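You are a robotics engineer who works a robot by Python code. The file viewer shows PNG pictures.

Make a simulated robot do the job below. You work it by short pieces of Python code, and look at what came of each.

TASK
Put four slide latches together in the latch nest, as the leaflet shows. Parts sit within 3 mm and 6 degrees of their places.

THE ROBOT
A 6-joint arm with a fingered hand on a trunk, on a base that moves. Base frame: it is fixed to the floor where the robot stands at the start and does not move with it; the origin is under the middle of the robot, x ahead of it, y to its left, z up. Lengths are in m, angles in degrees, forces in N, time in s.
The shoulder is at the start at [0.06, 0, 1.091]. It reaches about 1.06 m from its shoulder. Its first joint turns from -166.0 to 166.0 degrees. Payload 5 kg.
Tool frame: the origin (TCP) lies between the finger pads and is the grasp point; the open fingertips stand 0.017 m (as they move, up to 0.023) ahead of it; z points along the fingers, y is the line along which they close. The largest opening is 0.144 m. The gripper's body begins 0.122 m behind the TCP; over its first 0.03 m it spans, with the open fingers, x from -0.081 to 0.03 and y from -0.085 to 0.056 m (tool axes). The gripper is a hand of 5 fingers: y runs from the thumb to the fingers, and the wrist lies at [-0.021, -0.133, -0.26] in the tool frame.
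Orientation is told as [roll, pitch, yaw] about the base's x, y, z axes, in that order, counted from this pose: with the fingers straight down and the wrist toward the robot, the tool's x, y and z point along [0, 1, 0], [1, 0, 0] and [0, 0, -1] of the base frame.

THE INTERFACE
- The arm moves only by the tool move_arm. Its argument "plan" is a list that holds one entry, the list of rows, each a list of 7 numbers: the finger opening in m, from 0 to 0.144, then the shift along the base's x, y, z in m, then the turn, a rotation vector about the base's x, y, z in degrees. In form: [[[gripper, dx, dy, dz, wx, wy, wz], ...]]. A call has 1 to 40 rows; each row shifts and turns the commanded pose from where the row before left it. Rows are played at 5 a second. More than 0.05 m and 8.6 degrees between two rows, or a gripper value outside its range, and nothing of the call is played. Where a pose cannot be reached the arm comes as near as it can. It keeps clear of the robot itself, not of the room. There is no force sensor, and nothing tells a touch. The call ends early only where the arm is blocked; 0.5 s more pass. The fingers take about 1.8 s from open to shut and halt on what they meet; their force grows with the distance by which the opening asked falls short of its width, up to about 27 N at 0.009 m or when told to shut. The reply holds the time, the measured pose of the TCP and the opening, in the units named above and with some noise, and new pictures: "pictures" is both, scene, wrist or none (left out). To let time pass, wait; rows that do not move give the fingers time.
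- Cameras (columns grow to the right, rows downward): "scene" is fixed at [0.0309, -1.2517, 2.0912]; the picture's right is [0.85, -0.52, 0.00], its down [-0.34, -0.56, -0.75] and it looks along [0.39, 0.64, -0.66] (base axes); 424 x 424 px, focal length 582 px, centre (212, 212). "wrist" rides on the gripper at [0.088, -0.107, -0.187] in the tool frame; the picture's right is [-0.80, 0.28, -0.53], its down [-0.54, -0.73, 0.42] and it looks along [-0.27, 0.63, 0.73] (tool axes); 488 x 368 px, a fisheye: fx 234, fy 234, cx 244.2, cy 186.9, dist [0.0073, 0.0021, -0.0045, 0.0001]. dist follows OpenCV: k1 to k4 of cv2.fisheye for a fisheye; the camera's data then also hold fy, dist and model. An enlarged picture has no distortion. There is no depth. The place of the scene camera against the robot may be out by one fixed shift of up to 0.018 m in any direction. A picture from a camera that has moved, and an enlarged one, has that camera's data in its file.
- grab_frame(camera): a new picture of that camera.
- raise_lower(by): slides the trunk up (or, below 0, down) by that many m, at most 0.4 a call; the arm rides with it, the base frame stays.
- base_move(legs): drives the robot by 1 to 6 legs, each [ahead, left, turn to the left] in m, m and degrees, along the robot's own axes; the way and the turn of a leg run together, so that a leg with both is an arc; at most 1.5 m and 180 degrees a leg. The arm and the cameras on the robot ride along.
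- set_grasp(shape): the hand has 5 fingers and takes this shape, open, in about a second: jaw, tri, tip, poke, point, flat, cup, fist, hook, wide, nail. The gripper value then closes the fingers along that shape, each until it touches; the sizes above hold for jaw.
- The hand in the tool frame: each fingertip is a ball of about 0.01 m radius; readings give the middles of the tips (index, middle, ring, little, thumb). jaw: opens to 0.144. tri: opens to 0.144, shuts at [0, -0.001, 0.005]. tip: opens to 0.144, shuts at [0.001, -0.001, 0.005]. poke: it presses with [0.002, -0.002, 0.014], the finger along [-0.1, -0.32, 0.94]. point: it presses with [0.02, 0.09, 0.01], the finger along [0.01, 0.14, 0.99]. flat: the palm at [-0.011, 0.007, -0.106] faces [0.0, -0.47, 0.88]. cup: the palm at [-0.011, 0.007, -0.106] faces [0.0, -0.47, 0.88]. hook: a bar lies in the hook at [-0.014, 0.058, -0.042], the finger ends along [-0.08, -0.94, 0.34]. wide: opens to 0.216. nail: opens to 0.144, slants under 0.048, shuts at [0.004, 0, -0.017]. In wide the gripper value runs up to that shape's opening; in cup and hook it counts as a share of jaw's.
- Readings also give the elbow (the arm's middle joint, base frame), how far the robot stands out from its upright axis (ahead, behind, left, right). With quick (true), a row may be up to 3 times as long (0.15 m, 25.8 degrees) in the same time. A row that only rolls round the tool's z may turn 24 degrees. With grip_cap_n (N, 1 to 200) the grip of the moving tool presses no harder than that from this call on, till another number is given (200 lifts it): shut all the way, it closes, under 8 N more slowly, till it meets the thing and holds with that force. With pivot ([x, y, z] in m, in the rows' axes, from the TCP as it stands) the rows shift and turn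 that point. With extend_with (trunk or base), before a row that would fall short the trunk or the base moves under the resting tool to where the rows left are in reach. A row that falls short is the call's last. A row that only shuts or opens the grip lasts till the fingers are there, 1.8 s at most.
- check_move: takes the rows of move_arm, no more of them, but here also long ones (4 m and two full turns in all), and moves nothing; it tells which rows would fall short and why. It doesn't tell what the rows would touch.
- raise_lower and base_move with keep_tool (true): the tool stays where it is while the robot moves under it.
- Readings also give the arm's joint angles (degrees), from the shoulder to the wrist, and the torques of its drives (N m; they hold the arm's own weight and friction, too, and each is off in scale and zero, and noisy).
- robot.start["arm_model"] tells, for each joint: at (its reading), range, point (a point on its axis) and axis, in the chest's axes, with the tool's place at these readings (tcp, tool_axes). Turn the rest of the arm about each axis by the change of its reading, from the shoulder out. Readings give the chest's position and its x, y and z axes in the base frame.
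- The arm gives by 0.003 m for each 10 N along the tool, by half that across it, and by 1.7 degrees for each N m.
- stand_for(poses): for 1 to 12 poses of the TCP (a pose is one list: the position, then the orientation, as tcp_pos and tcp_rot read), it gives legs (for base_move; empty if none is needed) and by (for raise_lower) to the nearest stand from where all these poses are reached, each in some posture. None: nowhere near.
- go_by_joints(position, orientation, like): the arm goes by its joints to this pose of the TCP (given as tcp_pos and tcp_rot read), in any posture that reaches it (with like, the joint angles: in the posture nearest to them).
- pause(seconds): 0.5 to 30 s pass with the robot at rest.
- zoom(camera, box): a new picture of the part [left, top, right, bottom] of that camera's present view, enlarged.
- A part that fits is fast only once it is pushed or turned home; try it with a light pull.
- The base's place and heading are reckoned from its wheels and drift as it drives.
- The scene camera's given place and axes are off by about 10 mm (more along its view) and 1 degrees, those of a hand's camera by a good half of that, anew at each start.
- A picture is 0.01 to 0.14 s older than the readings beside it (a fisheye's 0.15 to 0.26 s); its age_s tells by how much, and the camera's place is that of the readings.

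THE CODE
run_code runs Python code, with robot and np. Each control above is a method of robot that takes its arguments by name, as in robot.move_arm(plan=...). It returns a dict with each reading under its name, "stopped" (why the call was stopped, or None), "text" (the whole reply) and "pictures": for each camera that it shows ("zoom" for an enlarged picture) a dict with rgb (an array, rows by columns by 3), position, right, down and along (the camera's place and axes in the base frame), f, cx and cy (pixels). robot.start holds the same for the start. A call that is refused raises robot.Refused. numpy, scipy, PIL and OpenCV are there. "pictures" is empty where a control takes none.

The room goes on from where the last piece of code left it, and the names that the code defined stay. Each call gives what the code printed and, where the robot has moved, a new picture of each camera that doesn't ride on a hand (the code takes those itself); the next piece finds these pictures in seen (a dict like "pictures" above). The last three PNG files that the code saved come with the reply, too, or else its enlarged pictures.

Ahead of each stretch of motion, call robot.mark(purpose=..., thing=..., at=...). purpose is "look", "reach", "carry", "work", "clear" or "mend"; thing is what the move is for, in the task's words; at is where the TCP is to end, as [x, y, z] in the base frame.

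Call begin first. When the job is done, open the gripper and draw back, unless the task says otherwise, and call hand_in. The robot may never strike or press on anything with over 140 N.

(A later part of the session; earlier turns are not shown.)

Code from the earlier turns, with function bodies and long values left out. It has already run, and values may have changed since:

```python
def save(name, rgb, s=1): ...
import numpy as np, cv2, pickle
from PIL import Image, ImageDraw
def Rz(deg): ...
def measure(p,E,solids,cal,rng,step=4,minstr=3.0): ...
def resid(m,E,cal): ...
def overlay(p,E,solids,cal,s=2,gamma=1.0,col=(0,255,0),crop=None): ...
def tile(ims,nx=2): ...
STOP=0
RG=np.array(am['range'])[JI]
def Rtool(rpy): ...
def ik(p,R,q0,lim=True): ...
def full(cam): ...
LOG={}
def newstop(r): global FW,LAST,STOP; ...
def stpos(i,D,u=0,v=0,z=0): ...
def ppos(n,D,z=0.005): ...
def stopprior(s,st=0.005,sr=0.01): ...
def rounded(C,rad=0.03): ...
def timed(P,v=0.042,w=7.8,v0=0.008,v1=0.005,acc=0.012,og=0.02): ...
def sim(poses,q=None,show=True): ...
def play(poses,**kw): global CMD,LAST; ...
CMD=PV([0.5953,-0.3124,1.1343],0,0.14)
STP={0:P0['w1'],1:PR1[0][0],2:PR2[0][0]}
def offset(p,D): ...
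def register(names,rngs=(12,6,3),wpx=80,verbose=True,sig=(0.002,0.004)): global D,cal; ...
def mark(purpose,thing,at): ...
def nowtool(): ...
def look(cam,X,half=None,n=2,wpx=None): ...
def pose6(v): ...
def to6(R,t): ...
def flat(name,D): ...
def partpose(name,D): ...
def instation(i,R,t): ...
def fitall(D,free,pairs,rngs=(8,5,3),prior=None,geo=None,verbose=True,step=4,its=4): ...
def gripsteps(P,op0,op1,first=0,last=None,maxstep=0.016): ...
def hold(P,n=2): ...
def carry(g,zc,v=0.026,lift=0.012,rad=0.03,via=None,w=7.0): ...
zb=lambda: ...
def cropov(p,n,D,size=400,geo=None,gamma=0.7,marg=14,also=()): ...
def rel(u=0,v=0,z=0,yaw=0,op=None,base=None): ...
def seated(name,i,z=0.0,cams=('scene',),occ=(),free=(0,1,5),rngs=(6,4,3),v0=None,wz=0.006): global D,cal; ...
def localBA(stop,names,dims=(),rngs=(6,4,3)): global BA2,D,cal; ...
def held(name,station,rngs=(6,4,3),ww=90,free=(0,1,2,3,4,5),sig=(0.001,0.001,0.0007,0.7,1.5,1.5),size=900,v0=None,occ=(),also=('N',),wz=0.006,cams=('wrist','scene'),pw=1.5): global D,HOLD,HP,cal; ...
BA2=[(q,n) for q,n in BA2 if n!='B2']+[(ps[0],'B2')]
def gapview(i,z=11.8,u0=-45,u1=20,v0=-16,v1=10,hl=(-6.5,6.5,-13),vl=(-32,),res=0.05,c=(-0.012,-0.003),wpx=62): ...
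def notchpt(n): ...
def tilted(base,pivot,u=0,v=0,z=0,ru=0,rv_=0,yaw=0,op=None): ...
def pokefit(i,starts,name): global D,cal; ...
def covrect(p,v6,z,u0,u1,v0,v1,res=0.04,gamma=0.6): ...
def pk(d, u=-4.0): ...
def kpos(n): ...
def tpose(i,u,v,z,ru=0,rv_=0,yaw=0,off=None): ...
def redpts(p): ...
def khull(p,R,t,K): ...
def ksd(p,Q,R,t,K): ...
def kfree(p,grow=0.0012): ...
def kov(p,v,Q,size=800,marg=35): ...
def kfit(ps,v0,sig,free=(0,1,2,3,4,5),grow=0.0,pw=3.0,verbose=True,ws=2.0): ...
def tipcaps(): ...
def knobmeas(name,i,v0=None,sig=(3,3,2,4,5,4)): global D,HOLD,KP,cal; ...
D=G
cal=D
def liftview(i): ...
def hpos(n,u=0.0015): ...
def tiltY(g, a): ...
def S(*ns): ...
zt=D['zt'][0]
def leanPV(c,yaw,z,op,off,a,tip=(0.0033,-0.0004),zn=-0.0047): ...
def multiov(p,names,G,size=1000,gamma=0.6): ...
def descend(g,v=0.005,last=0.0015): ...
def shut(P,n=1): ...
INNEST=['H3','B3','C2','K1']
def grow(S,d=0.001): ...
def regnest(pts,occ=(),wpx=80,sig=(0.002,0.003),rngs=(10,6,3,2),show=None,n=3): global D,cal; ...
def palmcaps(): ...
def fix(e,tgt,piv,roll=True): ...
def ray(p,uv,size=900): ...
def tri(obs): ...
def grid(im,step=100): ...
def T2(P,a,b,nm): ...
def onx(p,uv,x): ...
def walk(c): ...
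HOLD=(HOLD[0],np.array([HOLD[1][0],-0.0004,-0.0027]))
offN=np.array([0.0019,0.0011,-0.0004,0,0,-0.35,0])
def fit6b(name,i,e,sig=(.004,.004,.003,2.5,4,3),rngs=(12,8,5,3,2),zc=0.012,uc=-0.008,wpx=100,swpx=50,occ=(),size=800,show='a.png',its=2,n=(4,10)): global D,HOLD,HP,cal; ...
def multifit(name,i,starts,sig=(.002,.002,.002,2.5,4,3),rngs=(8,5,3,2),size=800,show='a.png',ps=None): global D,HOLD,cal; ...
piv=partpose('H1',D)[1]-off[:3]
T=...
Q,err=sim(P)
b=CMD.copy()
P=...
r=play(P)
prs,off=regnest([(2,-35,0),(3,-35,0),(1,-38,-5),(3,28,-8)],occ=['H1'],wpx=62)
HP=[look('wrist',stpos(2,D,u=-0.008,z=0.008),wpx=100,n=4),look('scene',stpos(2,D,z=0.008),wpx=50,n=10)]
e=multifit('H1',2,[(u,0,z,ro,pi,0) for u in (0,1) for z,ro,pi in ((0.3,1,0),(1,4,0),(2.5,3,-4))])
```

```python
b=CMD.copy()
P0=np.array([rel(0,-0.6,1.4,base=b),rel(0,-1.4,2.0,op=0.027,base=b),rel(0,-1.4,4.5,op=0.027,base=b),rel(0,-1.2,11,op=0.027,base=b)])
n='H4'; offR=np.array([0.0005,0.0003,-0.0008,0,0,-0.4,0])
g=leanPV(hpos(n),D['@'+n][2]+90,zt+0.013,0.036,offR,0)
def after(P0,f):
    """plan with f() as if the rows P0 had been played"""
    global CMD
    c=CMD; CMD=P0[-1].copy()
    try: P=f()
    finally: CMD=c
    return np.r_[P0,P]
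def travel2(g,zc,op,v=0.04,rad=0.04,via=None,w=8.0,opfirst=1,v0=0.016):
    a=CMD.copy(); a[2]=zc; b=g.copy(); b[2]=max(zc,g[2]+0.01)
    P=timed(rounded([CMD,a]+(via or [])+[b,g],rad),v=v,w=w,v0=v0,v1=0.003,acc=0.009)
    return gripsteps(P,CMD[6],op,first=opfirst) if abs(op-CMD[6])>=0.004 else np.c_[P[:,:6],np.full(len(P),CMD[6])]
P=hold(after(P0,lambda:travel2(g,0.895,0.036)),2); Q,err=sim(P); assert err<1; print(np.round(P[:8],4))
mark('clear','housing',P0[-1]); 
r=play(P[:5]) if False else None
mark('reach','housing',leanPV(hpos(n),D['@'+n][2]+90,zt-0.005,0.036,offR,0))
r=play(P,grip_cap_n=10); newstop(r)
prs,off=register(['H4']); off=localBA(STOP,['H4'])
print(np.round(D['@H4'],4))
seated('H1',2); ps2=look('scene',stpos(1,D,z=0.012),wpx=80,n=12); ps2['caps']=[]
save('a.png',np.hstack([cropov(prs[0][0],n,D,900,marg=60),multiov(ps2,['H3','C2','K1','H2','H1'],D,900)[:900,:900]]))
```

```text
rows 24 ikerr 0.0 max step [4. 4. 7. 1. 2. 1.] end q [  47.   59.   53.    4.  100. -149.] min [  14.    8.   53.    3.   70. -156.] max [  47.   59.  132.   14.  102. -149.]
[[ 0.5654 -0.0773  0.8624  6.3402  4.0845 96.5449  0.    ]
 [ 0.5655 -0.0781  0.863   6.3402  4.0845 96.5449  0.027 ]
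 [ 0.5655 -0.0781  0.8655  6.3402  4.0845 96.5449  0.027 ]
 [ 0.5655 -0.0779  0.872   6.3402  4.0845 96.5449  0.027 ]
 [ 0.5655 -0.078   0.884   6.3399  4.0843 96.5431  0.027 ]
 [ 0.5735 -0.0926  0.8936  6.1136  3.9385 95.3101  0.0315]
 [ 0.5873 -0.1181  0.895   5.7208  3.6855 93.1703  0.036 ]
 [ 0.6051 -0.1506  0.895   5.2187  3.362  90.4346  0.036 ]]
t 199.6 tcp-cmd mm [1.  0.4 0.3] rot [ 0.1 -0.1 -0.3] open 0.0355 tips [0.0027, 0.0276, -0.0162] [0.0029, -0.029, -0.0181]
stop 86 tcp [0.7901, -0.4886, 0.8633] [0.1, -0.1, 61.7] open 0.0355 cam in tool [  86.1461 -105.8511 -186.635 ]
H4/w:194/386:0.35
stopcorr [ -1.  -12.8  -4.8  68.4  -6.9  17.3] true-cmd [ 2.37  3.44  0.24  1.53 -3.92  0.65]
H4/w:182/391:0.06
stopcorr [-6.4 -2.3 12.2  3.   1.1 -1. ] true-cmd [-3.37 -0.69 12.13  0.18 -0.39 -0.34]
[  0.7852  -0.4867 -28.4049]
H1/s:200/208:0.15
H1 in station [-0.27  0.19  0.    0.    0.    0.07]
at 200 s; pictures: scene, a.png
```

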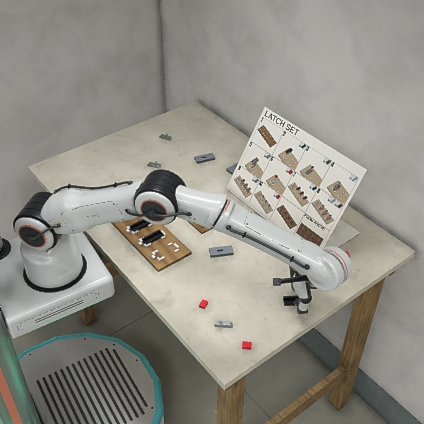

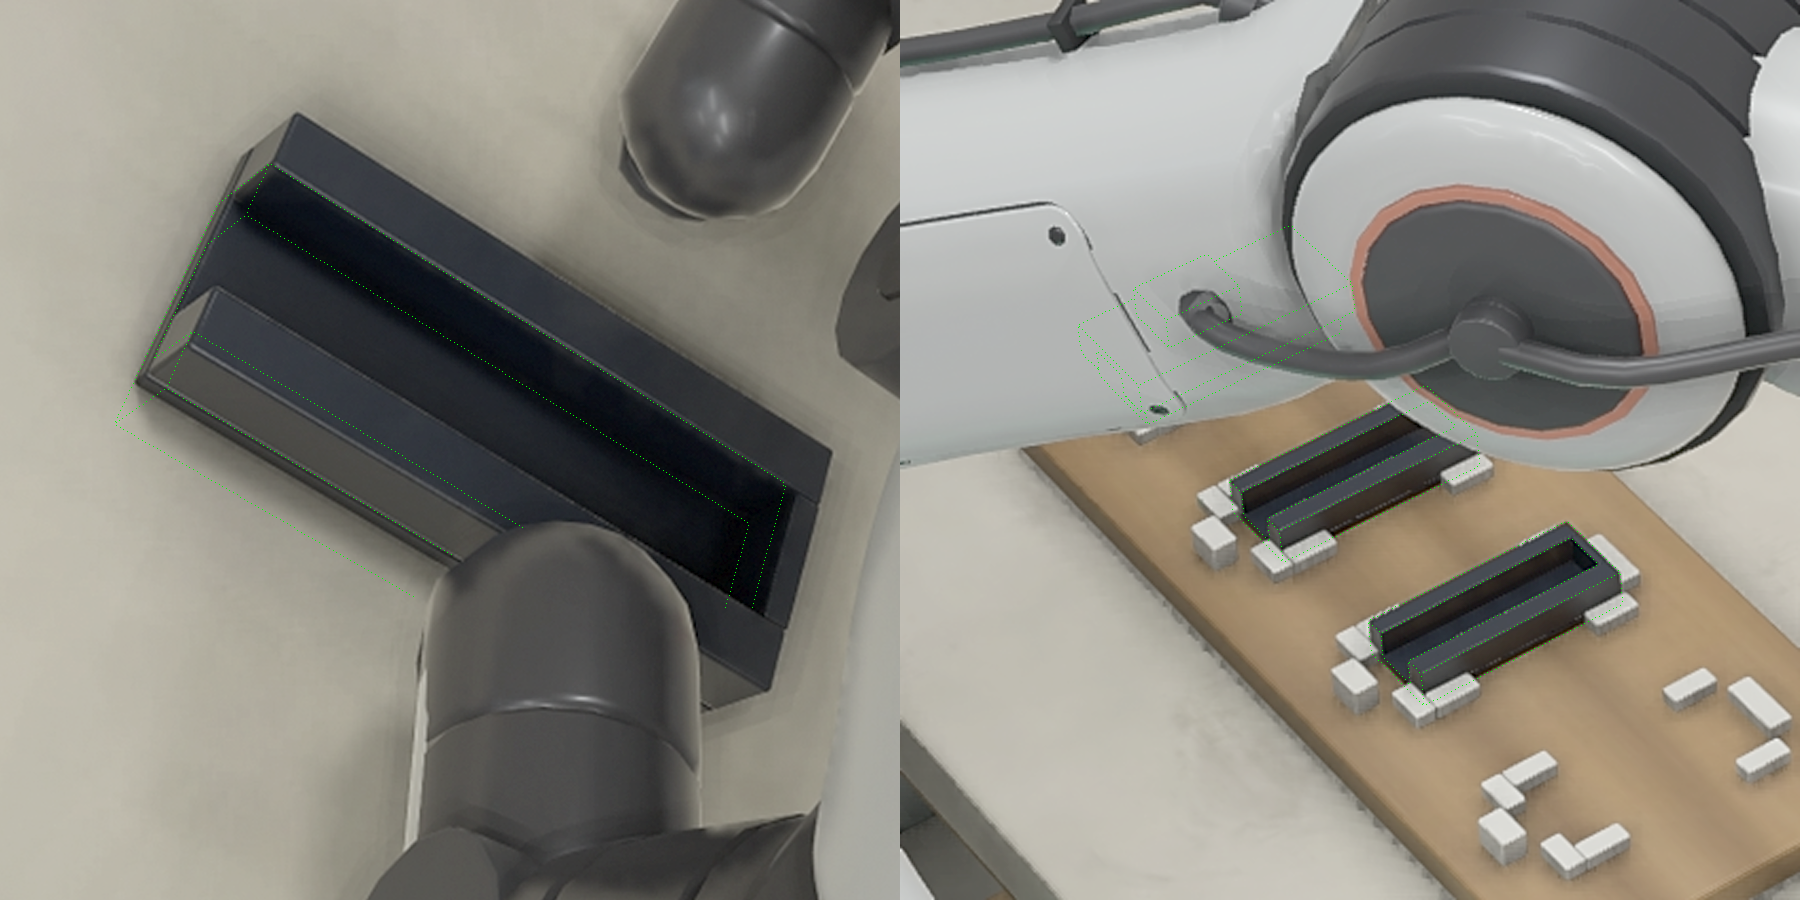

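```python
def score(prs,G,rng=2):
    sc=[]
    for p,n in prs:
        E,SS=flat(n,G); m=measure(p,E,SS+p.get('occ',[]),G,rng,3); r=resid(m,E,G) if len(m['ii']) else np.array([9.]); sc.append(np.sum(np.exp(-(r/0.7)**2))/max(m['ntot'],1))
    return float(np.mean(sc))
def reg2(names,wpx=80,sig=(0.002,0.002),span=0.004,n=3,ba=True):
    global D,cal
    prs=[(look('wrist',ppos(k,D),wpx=wpx,n=n),k) for k in names]; STP[STOP]=prs[0][0]; out=[]
    for dx in (-span,0,span):
        for dy in (-span,0,span):
            G=dict(D); G['stop',STOP]=np.array([dx,dy,0,0,0,0.])
            G=fitall(G,[(('stop',STOP),[0,1])],prs,(10,5),prior=stopprior(STOP,*sig),verbose=False)
            G=fitall(G,[('stop',STOP)],prs,(4,3),prior=stopprior(STOP,*sig),verbose=False); out.append((score(prs,G),G['stop',STOP].copy()))
    out.sort(key=lambda a:-a[0]); D['stop',STOP]=out[0][1]; cal=D; print('scores',[round(a[0],2) for a in out])
    LOG[STOP]['prs']=prs; LOG[STOP]['cmd']=CMD.copy()
    o=offset(STP[STOP],D); print('stopcorr',np.round(D['stop',STOP]*1000,1),'true-cmd',np.round(o[:6]*[1000,1000,1000,1,1,1],2))
    return prs,o
BA2=[(p,n) for p,n in BA2 if p['stop']!=STOP]
D['@H4']=np.array([0.7852,-0.4867,-28.3991])
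prs,off=reg2(['H4'])
pk=look('wrist',ppos('K4',D),wpx=60,n=3); pc=look('wrist',ppos('C3',D),wpx=60,n=3); pb=look('wrist',ppos('K2',D),wpx=60,n=3)
save('a.png',tile([cropov(prs[0][0],'H4',D,700,marg=60),cropov(pk,'K4',D,700,marg=60),cropov(pc,'C3',D,700,marg=60),cropov(pb,'K2',D,700,marg=60)],2))
```

```text
scores [0.81, 0.8, 0.8, 0.61, 0.51, 0.46, 0.38, 0.35, 0.18]
stopcorr [-2.7 -4.5 -1.9 13.  -1.3  2.4] true-cmd [ 0.54 -0.51 -1.13  0.34 -0.96 -0.15]
at 200 s; pictures: a.png
```

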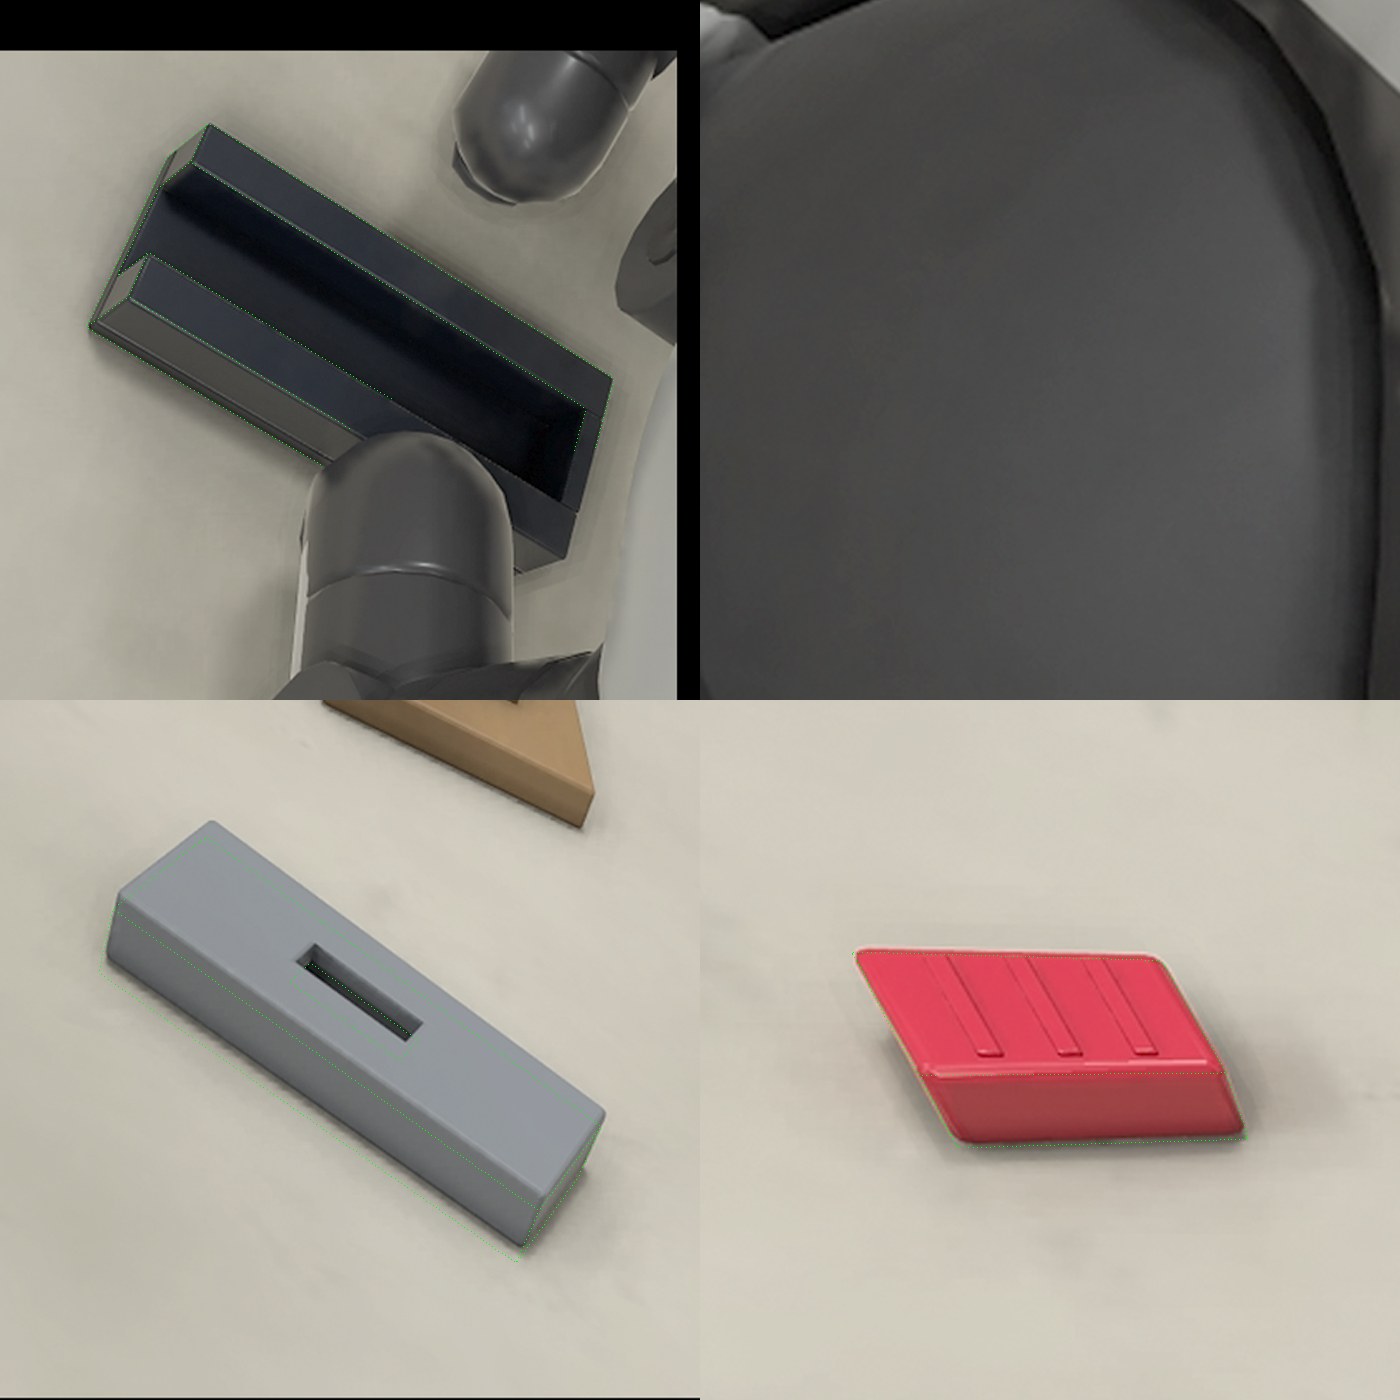

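```python
LOG[STOP]['prs']=prs+[(pc,'C3'),(pb,'K2')]
D=fitall(D,[('stop',STOP)],LOG[STOP]['prs'],(14,8,4,3),prior=stopprior(STOP,0.003,0.004)); cal=D
off=localBA(STOP,['H4']); print(np.round(D['@H4'],4))
save('a.png',tile([cropov(p,k,D,600,marg=60) for p,k in LOG[STOP]['prs']],3))
```

```text
H4/w:402/402:0.30 C3/w:332/334:0.24 K2/w:137/137:0.31
H4/w:401/401:0.28 C3/w:332/334:0.25 K2/w:137/137:0.32
stopcorr [-1.9 -2.2 -0.7  1.4  2.9  2.6] true-cmd [ 0.57 -0.46 -1.11  0.23 -0.26 -0.14]
[  0.7852  -0.4867 -28.3586]
at 200 s; pictures: a.png
```

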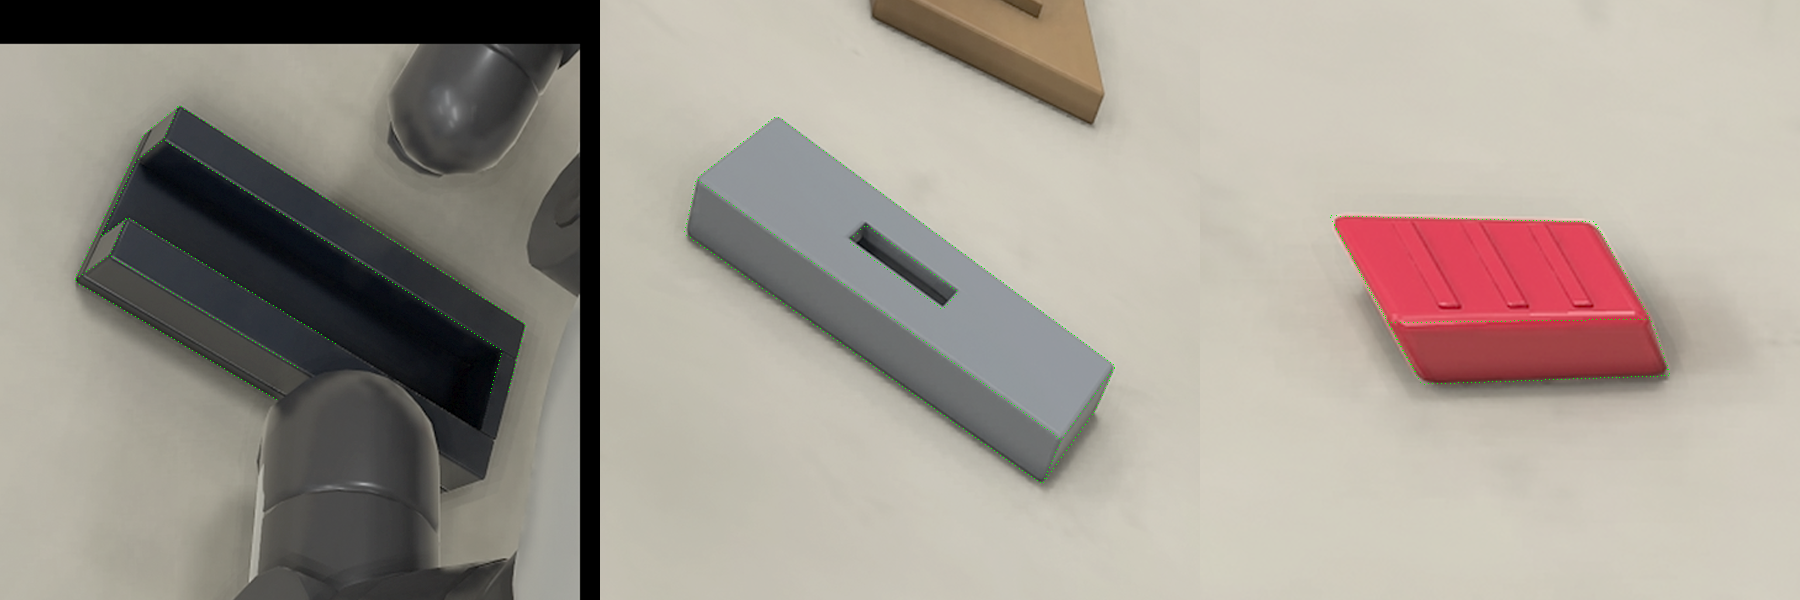

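```python
print(RG)
q0=np.array([25,12,132,15,77,-165.])
for i in (1,2,3):
  for lean in (0,5,10):
    for ro in (0,3):
        g=leanPV(stpos(i,D),96,zb()+0.005,0.02,offN,lean); g=tilted(g,g[:3],ru=ro)
        q,e_=ik(g[:3],Rtool(g[3:6]),q0); print(i,lean,ro,np.round(q),round(e_,1))
```

```text
[[-164.  164.]
 [ -84.  118.]
 [   2.  147.]
 [-164.  164.]
 [-164.  164.]
 [-172.  172.]]
1 0 0 [   8.    6.  139.   28.   65. -155.] 0.0
1 0 3 [  10.    7.  139.   28.   68. -159.] 0.0
1 5 0 [   7.    9.  136.   24.   68. -150.] 0.0
1 5 3 [   9.   10.  135.   24.   71. -155.] 0.0
1 10 0 [   6.   12.  132.   20.   72. -147.] 0.0
1 10 3 [   8.   14.  132.   21.   74. -151.] 0.0
2 0 0 [  18.    9.  136.   20.   71. -162.] 0.0
2 0 3 [  20.   10.  135.   20.   74. -165.] 0.0
2 5 0 [  17.   12.  132.   16.   74. -157.] 0.0
2 5 3 [  19.   13.  131.   16.   76. -161.] 0.0
2 10 0 [  16.   15.  129.   12.   77. -153.] 0.0
2 10 3 [  18.   16.  128.   12.   80. -156.] 0.0
3 0 0 [  28.   13.  130.   12.   76. -167.] 0.0
3 0 3 [  29.   15.  128.   12.   79. -171.] 0.0
3 5 0 [  26.   16.  126.    8.   79. -163.] 0.0
3 5 3 [  27.   17.  125.    8.   82. -166.] 0.0
3 10 0 [  24.   18.  123.    5.   82. -159.] 0.0
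3 10 3 [  26.   20.  122.    5.   85. -162.] 0.0
at 200 s; pictures: none, as the robot has not moved
```

```python
INNEST.append('H1')
g=leanPV(hpos('H4'),D['@H4'][2]+90,zt-0.0056,0.036,off,6); print(np.round((g-CMD)*[1000,1000,1000,1,1,1,1],1))
P=descend(g); P[0,3:6]=(CMD[3:6]+g[3:6])/2; P=shut(hold(P,1),2); sim(P)
r=play(P,grip_cap_n=10); newstop(r)
def quickreg(names,wpx=60,sig=(0.003,0.004)):
    global D,cal
    prs=[(look('wrist',ppos(k,D),wpx=wpx,n=3),k) for k in names]; STP[STOP]=prs[0][0]; D['stop',STOP]=D['stop',STOP-1].copy()
    D=fitall(D,[('stop',STOP)],prs,(16,10,5,3),prior=stopprior(STOP,*sig)); cal=D; LOG[STOP]['prs']=prs; LOG[STOP]['cmd']=CMD.copy()
    o=offset(STP[STOP],D); print('stopcorr',np.round(D['stop',STOP]*1000,1),'true-cmd',np.round(o[:6]*[1000,1000,1000,1,1,1],2)); return o
off=quickreg(['C3','K2'])
D['#H4']=np.r_[ppos('H4',D,0),0,0,D['@H4'][2]]
Rt,tt=nowtool(); Rp,tp=partpose('H4',D); HOLD=(Rt.T@Rp,Rt.T@(tp-tt)); print('in tool',np.round(HOLD[1]*1000,1))
held('H4',None,ww=100,also=(),rngs=(14,10,6,4,3,2),sig=(0.002,0.002,0.001,1,1.5,2.5))
print('in tool',np.round(HOLD[1]*1000,1),np.round(to6(Rtool([0,0,90])@HOLD[0],HOLD[1])[3:],2))
```

```text
[ -0.5   1.  -18.6   6.   -0.   -0.2   0. ]
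rows 8 ikerr 0.0 max step [0. 4. 6. 4. 6. 1.] end q [  47.   67.   42.   -2.  110. -147.] min [  47.   58.   42.   -3.  100. -149.] max [  47.   67.   54.    4.  111. -147.]
t 201.6 tcp-cmd mm [0.1 0.6 0.1] rot [ 0.1  0.  -0.4] open 0.0232 tips [0.0041, 0.0199, -0.0157] [0.0031, -0.0246, -0.0185]
stop 87 tcp [0.7887, -0.4873, 0.8444] [6.1, 0.0, 61.4] open 0.0232 cam in tool [  85.6863 -105.7825 -186.9532]
C3/w:323/324:0.24 K2/w:118/118:0.26
stopcorr [ 0.4 -0.9  1.7 -3.7  6.3  7.1] true-cmd [1.41 0.17 0.41 0.22 0.24 0.01]
in tool [ 5.2 -1.4 -3.8]
H4/w:392/400:0.21 H4/s:118/135:1.58
change [ 1.84  0.64  0.08  0.6  -0.35  0.54]
in tool [ 3.9  0.1 -4.1] [ 0.79 -6.57  0.44]
at 202 s; pictures: scene, b.png
```

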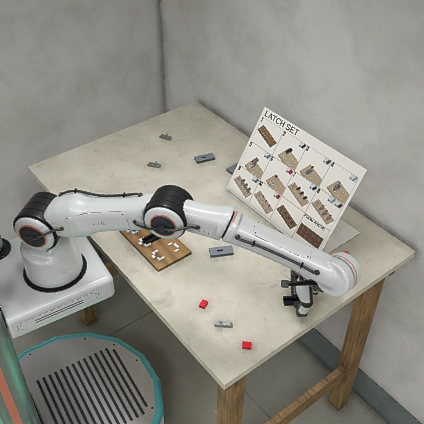

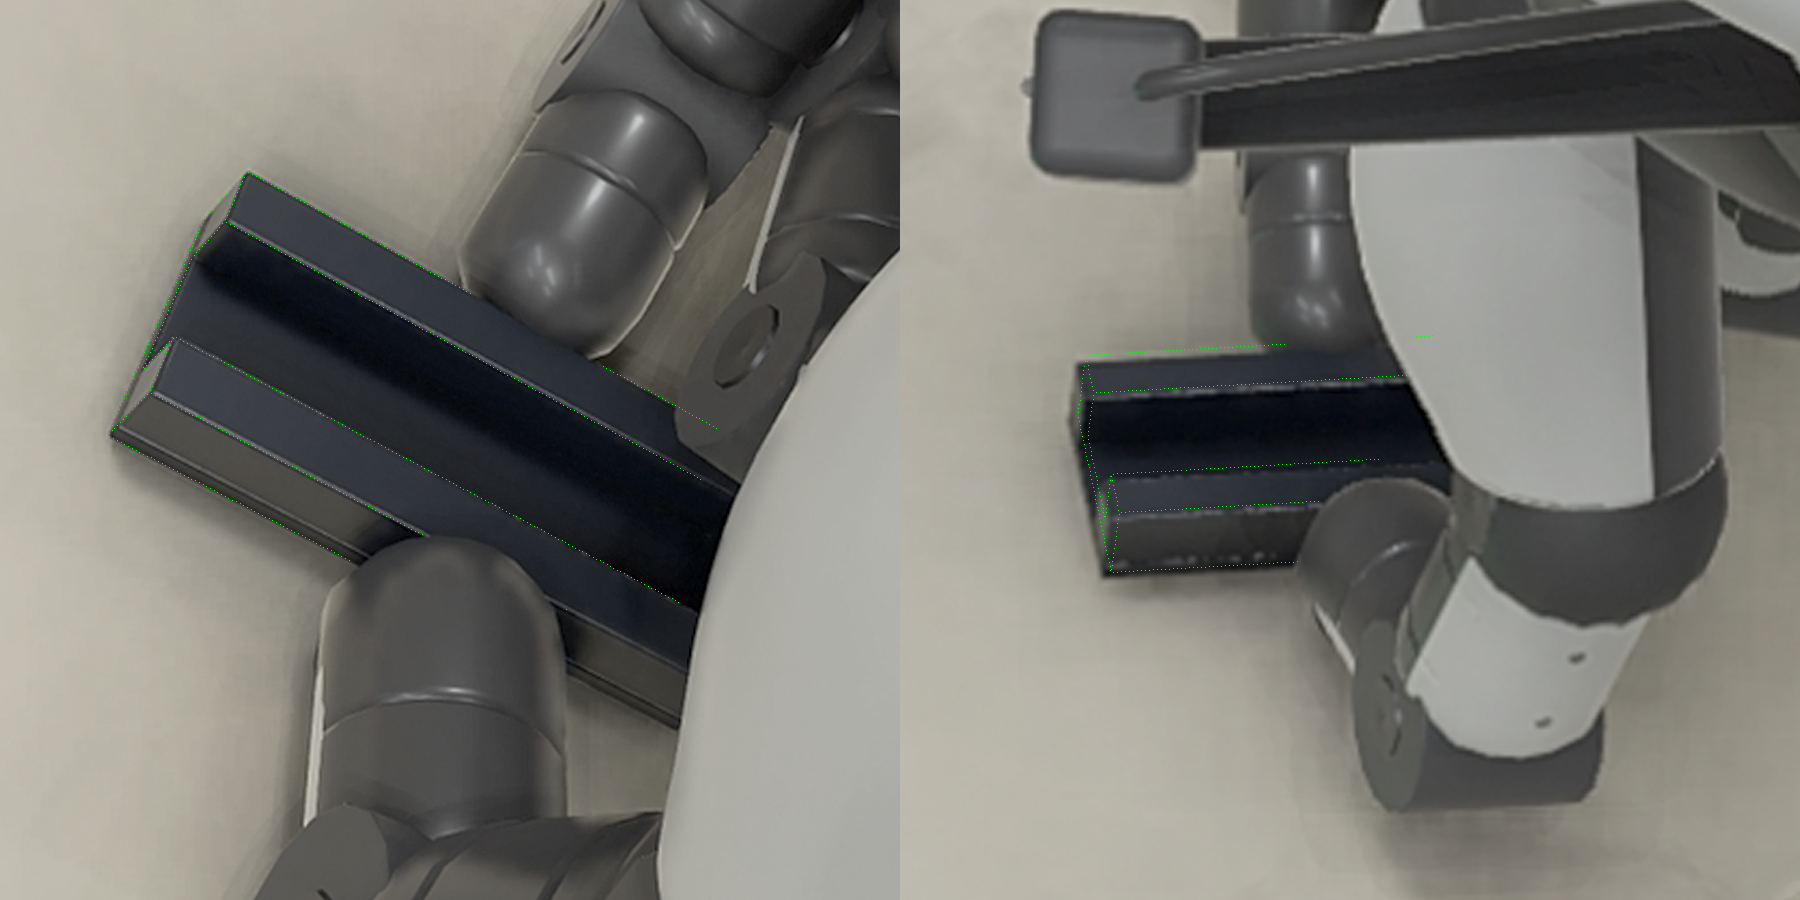

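```python
HOLD=(HOLD[0],np.array([HOLD[1][0],-0.0001,-0.0027]))
g=tpose(3,-0.4,0.5,9.5,3.5); print(np.round(g,4))
P=hold(carry(g,0.879,rad=0.025,v=0.028),2); P[:,6]=0; Q,err=sim(P); assert err<1; print(np.round(P[:4],4))
mark('carry','housing',tpose(3,-0.4,0,0))
r=play(P); newstop(r)
Rt,tt=nowtool(); D['#H4']=to6(Rt@HOLD[0],tt+Rt@HOLD[1])
prs,off=regnest([(3,-35,0),(2,-38,-5),(1,-38,-5),(3,-35,-35)],occ=['H4'],wpx=62,show='b.png')
Rt,tt=nowtool(); e=instation(3,Rt@HOLD[0],tt+Rt@HOLD[1]); print('expected',np.round(e,2))
def pair(i,z=0.008,u=-0.008,wpx=100,swpx=50,n=(4,10)):
    global HP
    HP=[look('wrist',stpos(i,D,u=u,z=z),wpx=wpx,n=n[0]),look('scene',stpos(i,D,z=z),wpx=swpx,n=n[1])]
    for p in HP: p['occ']=[]
pair(3,0.014)
e=multifit('H4',3,[e+np.array([du,0,dz,dr,dp,0]) for du in (0,1.5) for dz,dr in ((0,0),(-2,0),(-2,5)) for dp in (0,-3)])
```

```text
[ 0.5746 -0.1438  0.8672  6.5866 -2.66   95.9837  0.    ]
rows 24 ikerr 0.0 max step [2. 5. 8. 1. 3. 2.] end q [  27.   18.  124.    7.   83. -164.] min [  27.   17.   42.   -3.   83. -164.] max [  47.   66.  124.    7.  112. -147.]
[[ 0.7886 -0.4879  0.8492  6.     -0.     61.7775  0.    ]
 [ 0.7886 -0.4879  0.8595  6.     -0.     61.7775  0.    ]
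 [ 0.7858 -0.4835  0.8739  6.0075 -0.0341 62.2164  0.    ]
 [ 0.7751 -0.4662  0.879   6.0371 -0.1682 63.9401  0.    ]]
t 207.3 tcp-cmd mm [ 0.9  1.8 -0.1] rot [ 0.1 -0.  -0.2] open 0.0206 tips [0.0047, 0.0192, -0.0158] [0.0024, -0.0231, -0.0182]
stop 88 tcp [0.5755, -0.142, 0.8671] [6.7, -2.7, 95.8] open 0.0206 cam in tool [  86.8133 -108.0767 -187.2591]
N/w:561/581:0.45 N/w:623/639:0.55 N/w:814/844:0.50 N/w:492/539:0.35
stopcorr [-1.6  1.3 -1.1  0.3 -2.9  1.6] true-cmd [ 1.46  2.78 -0.76 -0.26 -0.22 -0.27]
expected [-0.67  2.2   9.13  3.72 -0.26  0.07]
1.27 [-0.09  5.28  6.2   5.03  0.69  0.41]
1.26 [-0.07  5.4   6.05  5.13  0.73  0.42]
1.26 [-0.06  5.42  6.03  5.17  0.7   0.4 ]
1.26 [-0.06  5.44  6.    5.18  0.73  0.42]
in tool [3.  2.8 0.3]
at 207 s; pictures: scene, b.png, a.png
```

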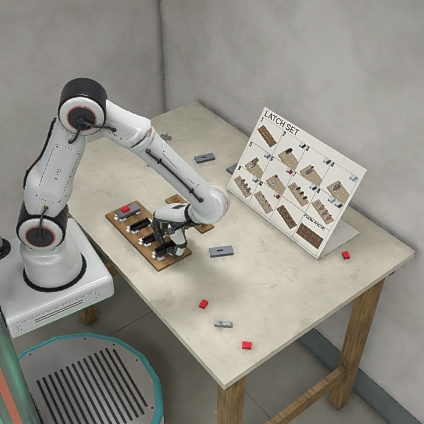

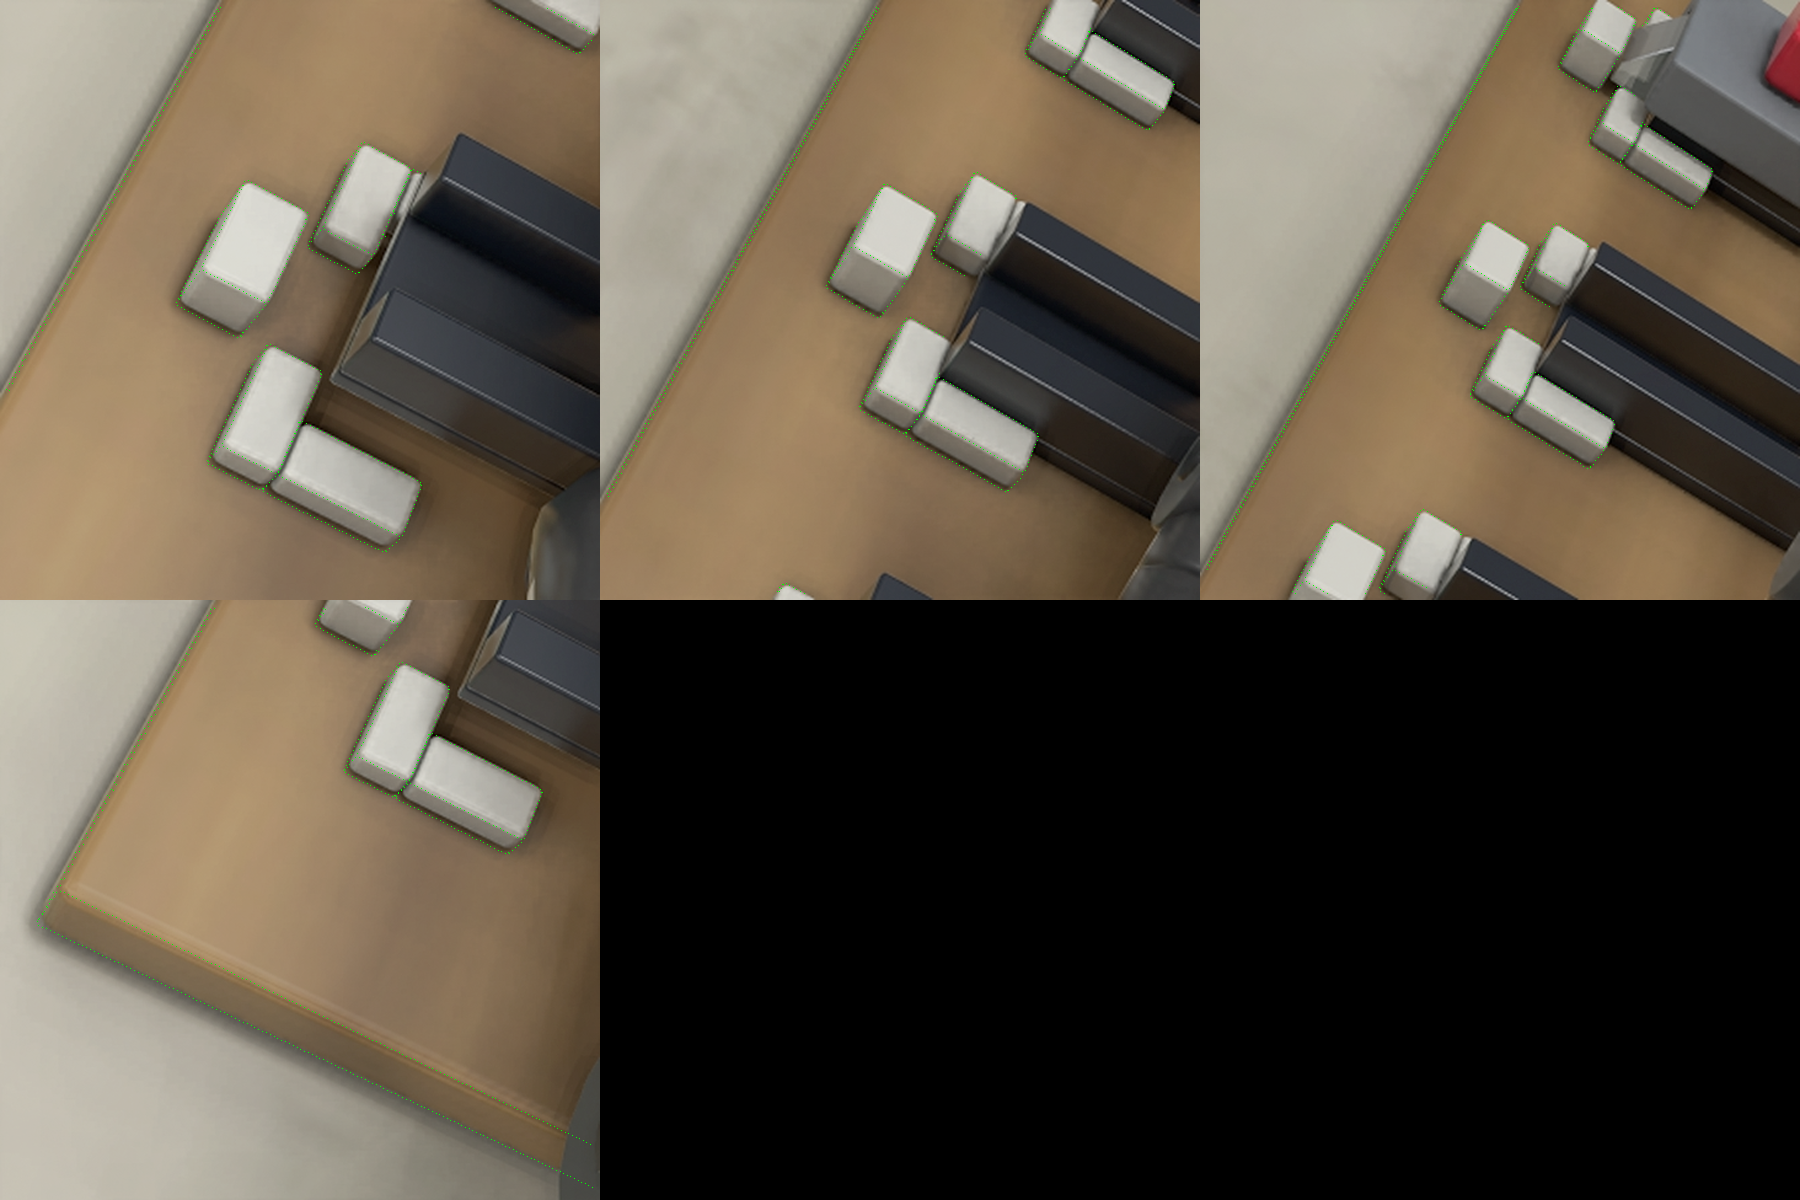

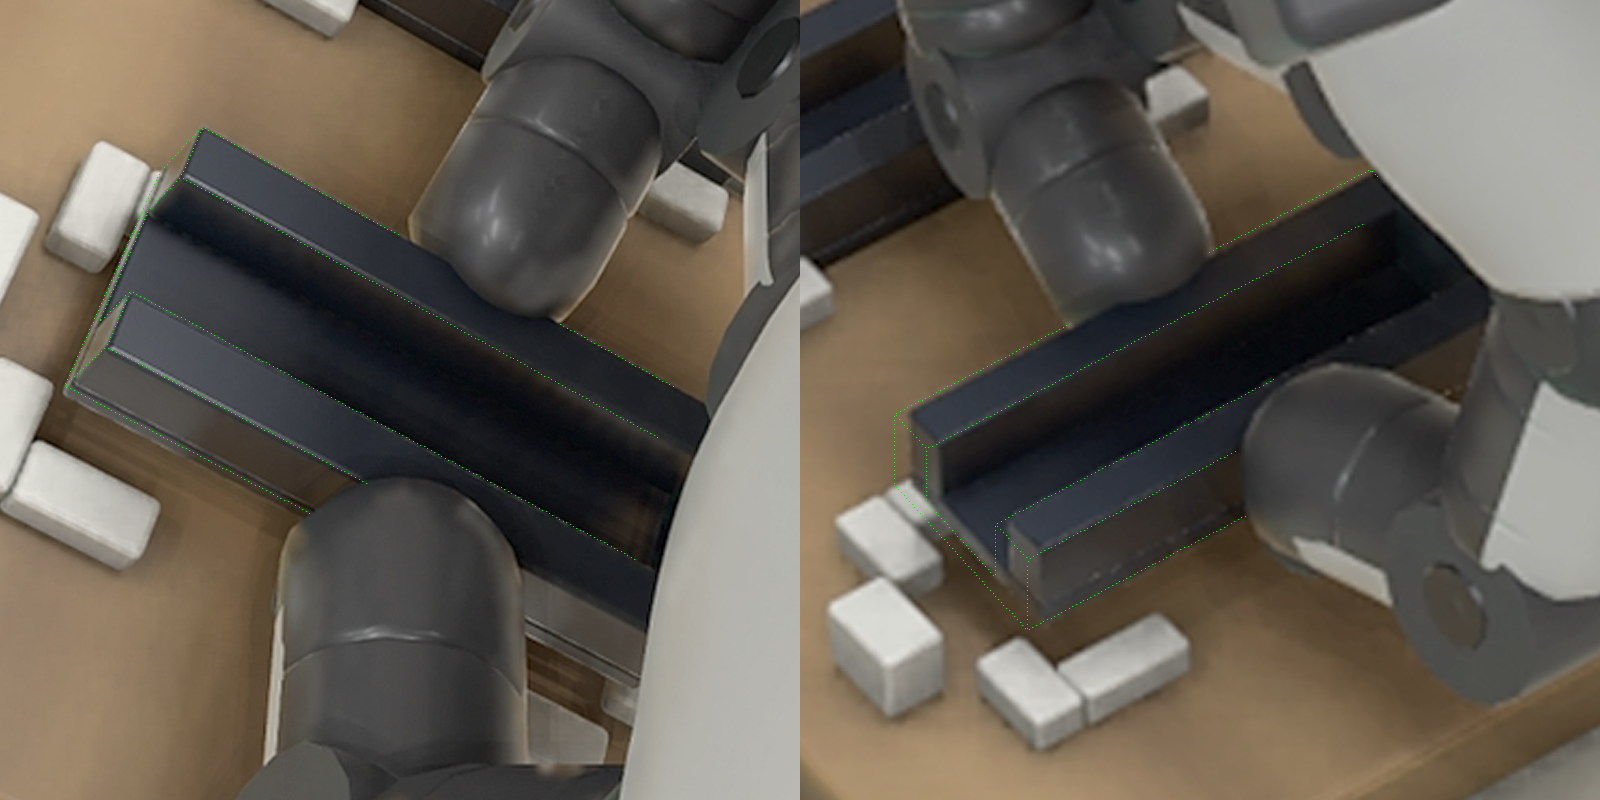

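```python
ps=look('scene',stpos(3,D,u=-0.028,z=0.006),wpx=28,n=14); ps['caps']=[]
SS=grow(flat('H4',D)[1])
m=measure(ps,flat('N',D)[0],flat('N',D)[1]+SS,D,4,3); print('nest resid',np.median(np.abs(resid(m,flat('N',D)[0],D))))
G=fitall(D,[('@N',[0,1])],[(dict(ps,occ=SS),'N')],(4,3,2),step=3); print('scene sees nest shifted by',Rz(D['@N'][2]).T@np.r_[(G['@N']-D['@N'])[:2],0]*1000)
e0=np.array([-0.67,2.2,9.13,3.72,-0.26,0.07])
e=multifit('H4',3,[e0+np.array([du,dv,dz,0,dp,0]) for du in (1,2) for dv,dz in ((0,0),(1,0),(1,-1),(0,1)) for dp in (0,1.5)],sig=(.001,.001,.0007,1.5,2,2),rngs=(10,6,4,3,2))
save('b.png',overlay(ps,flat('N',D)[0],flat('N',D)[1]+SS,D,900/ps['rgb'].shape[0],0.7))
```

```text
nest resid 0.4050208826359961
N/s:658/688:0.39
scene sees nest shifted by [ 0.0039 -0.0093  0.    ]
1.27 [-0.1   5.16  6.38  5.01  0.6   0.34]
1.27 [-0.11  5.15  6.39  5.    0.61  0.34]
1.27 [-0.1   5.15  6.39  5.01  0.57  0.32]
1.27 [-0.11  5.14  6.4   5.    0.58  0.32]
in tool [3.  2.7 0.1]
at 207 s; pictures: a.png, b.png
```

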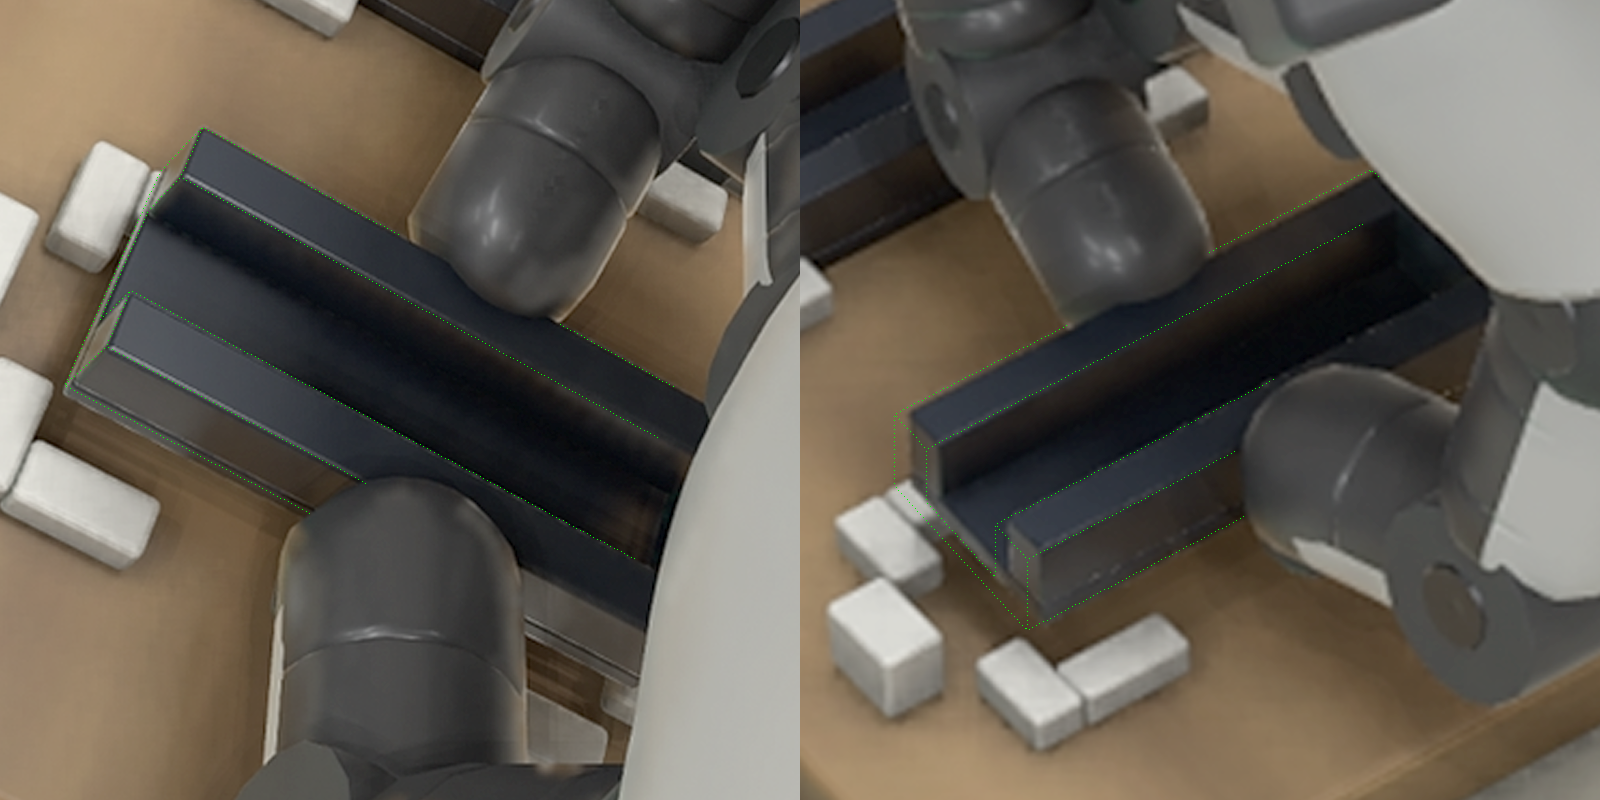

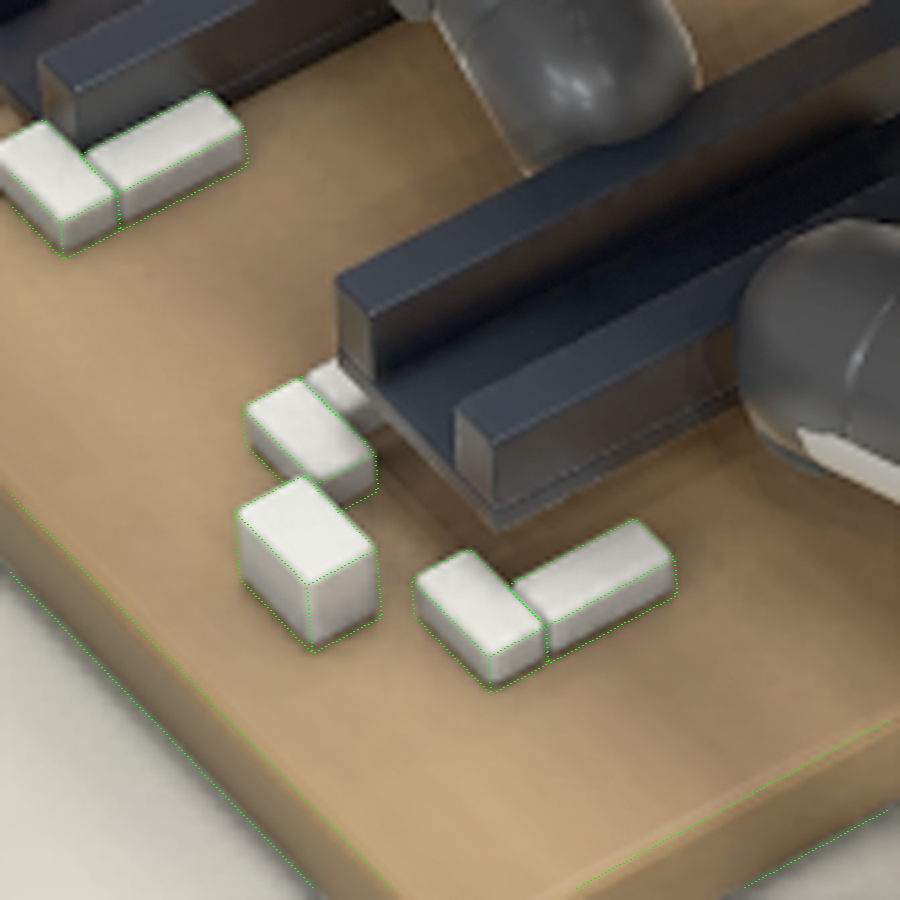

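```python
FW=full('wrist'); print(FW.get('age_s'),FW['position'])
prs,off=regnest([(3,-35,0),(2,-38,-5),(1,-38,-5),(3,-35,-35)],occ=['H4'],wpx=62)
pair(3,0.014)
e=multifit('H4',3,[e0+np.array([du,dv,dz,0,dp,0]) for du in (0,1.5) for dv,dz in ((0,0),(2,-1),(0,1.5)) for dp in (0,1.5)],sig=(.001,.001,.001,1.5,2,2),rngs=(10,6,4,3,2))
pw,ps=gapview(3,z=e[2]+12,u0=-46,u1=-4,v0=-24,v1=24,hl=(e[1]-13,e[1]+13),vl=(-32+e[0],),res=0.05,c=(-0.025,0),wpx=66)
im=np.array(Image.open('a.png')); h=im.shape[0]//2; save('a.png',np.hstack([im[:h],im[h:]]))
```

```text
0.213 [ 0.5233 -0.2651  1.0579]
N/w:509/524:0.56 N/w:612/631:0.51 N/w:802/829:0.56 N/w:477/519:0.35
stopcorr [-1.7  1.4 -0.6 -0.9 -3.5  2. ] true-cmd [ 1.49  2.62 -0.43 -0.28 -0.15 -0.25]
1.25 [-0.05  5.17  6.48  5.08  0.53  0.35]
1.25 [-0.04  5.31  6.29  5.16  0.61  0.38]
1.25 [-0.06  5.22  6.41  5.11  0.58  0.37]
1.25 [-0.05  5.22  6.42  5.11  0.56  0.36]
in tool [2.9 2.9 0.3]
at 207 s; pictures: a.png
```

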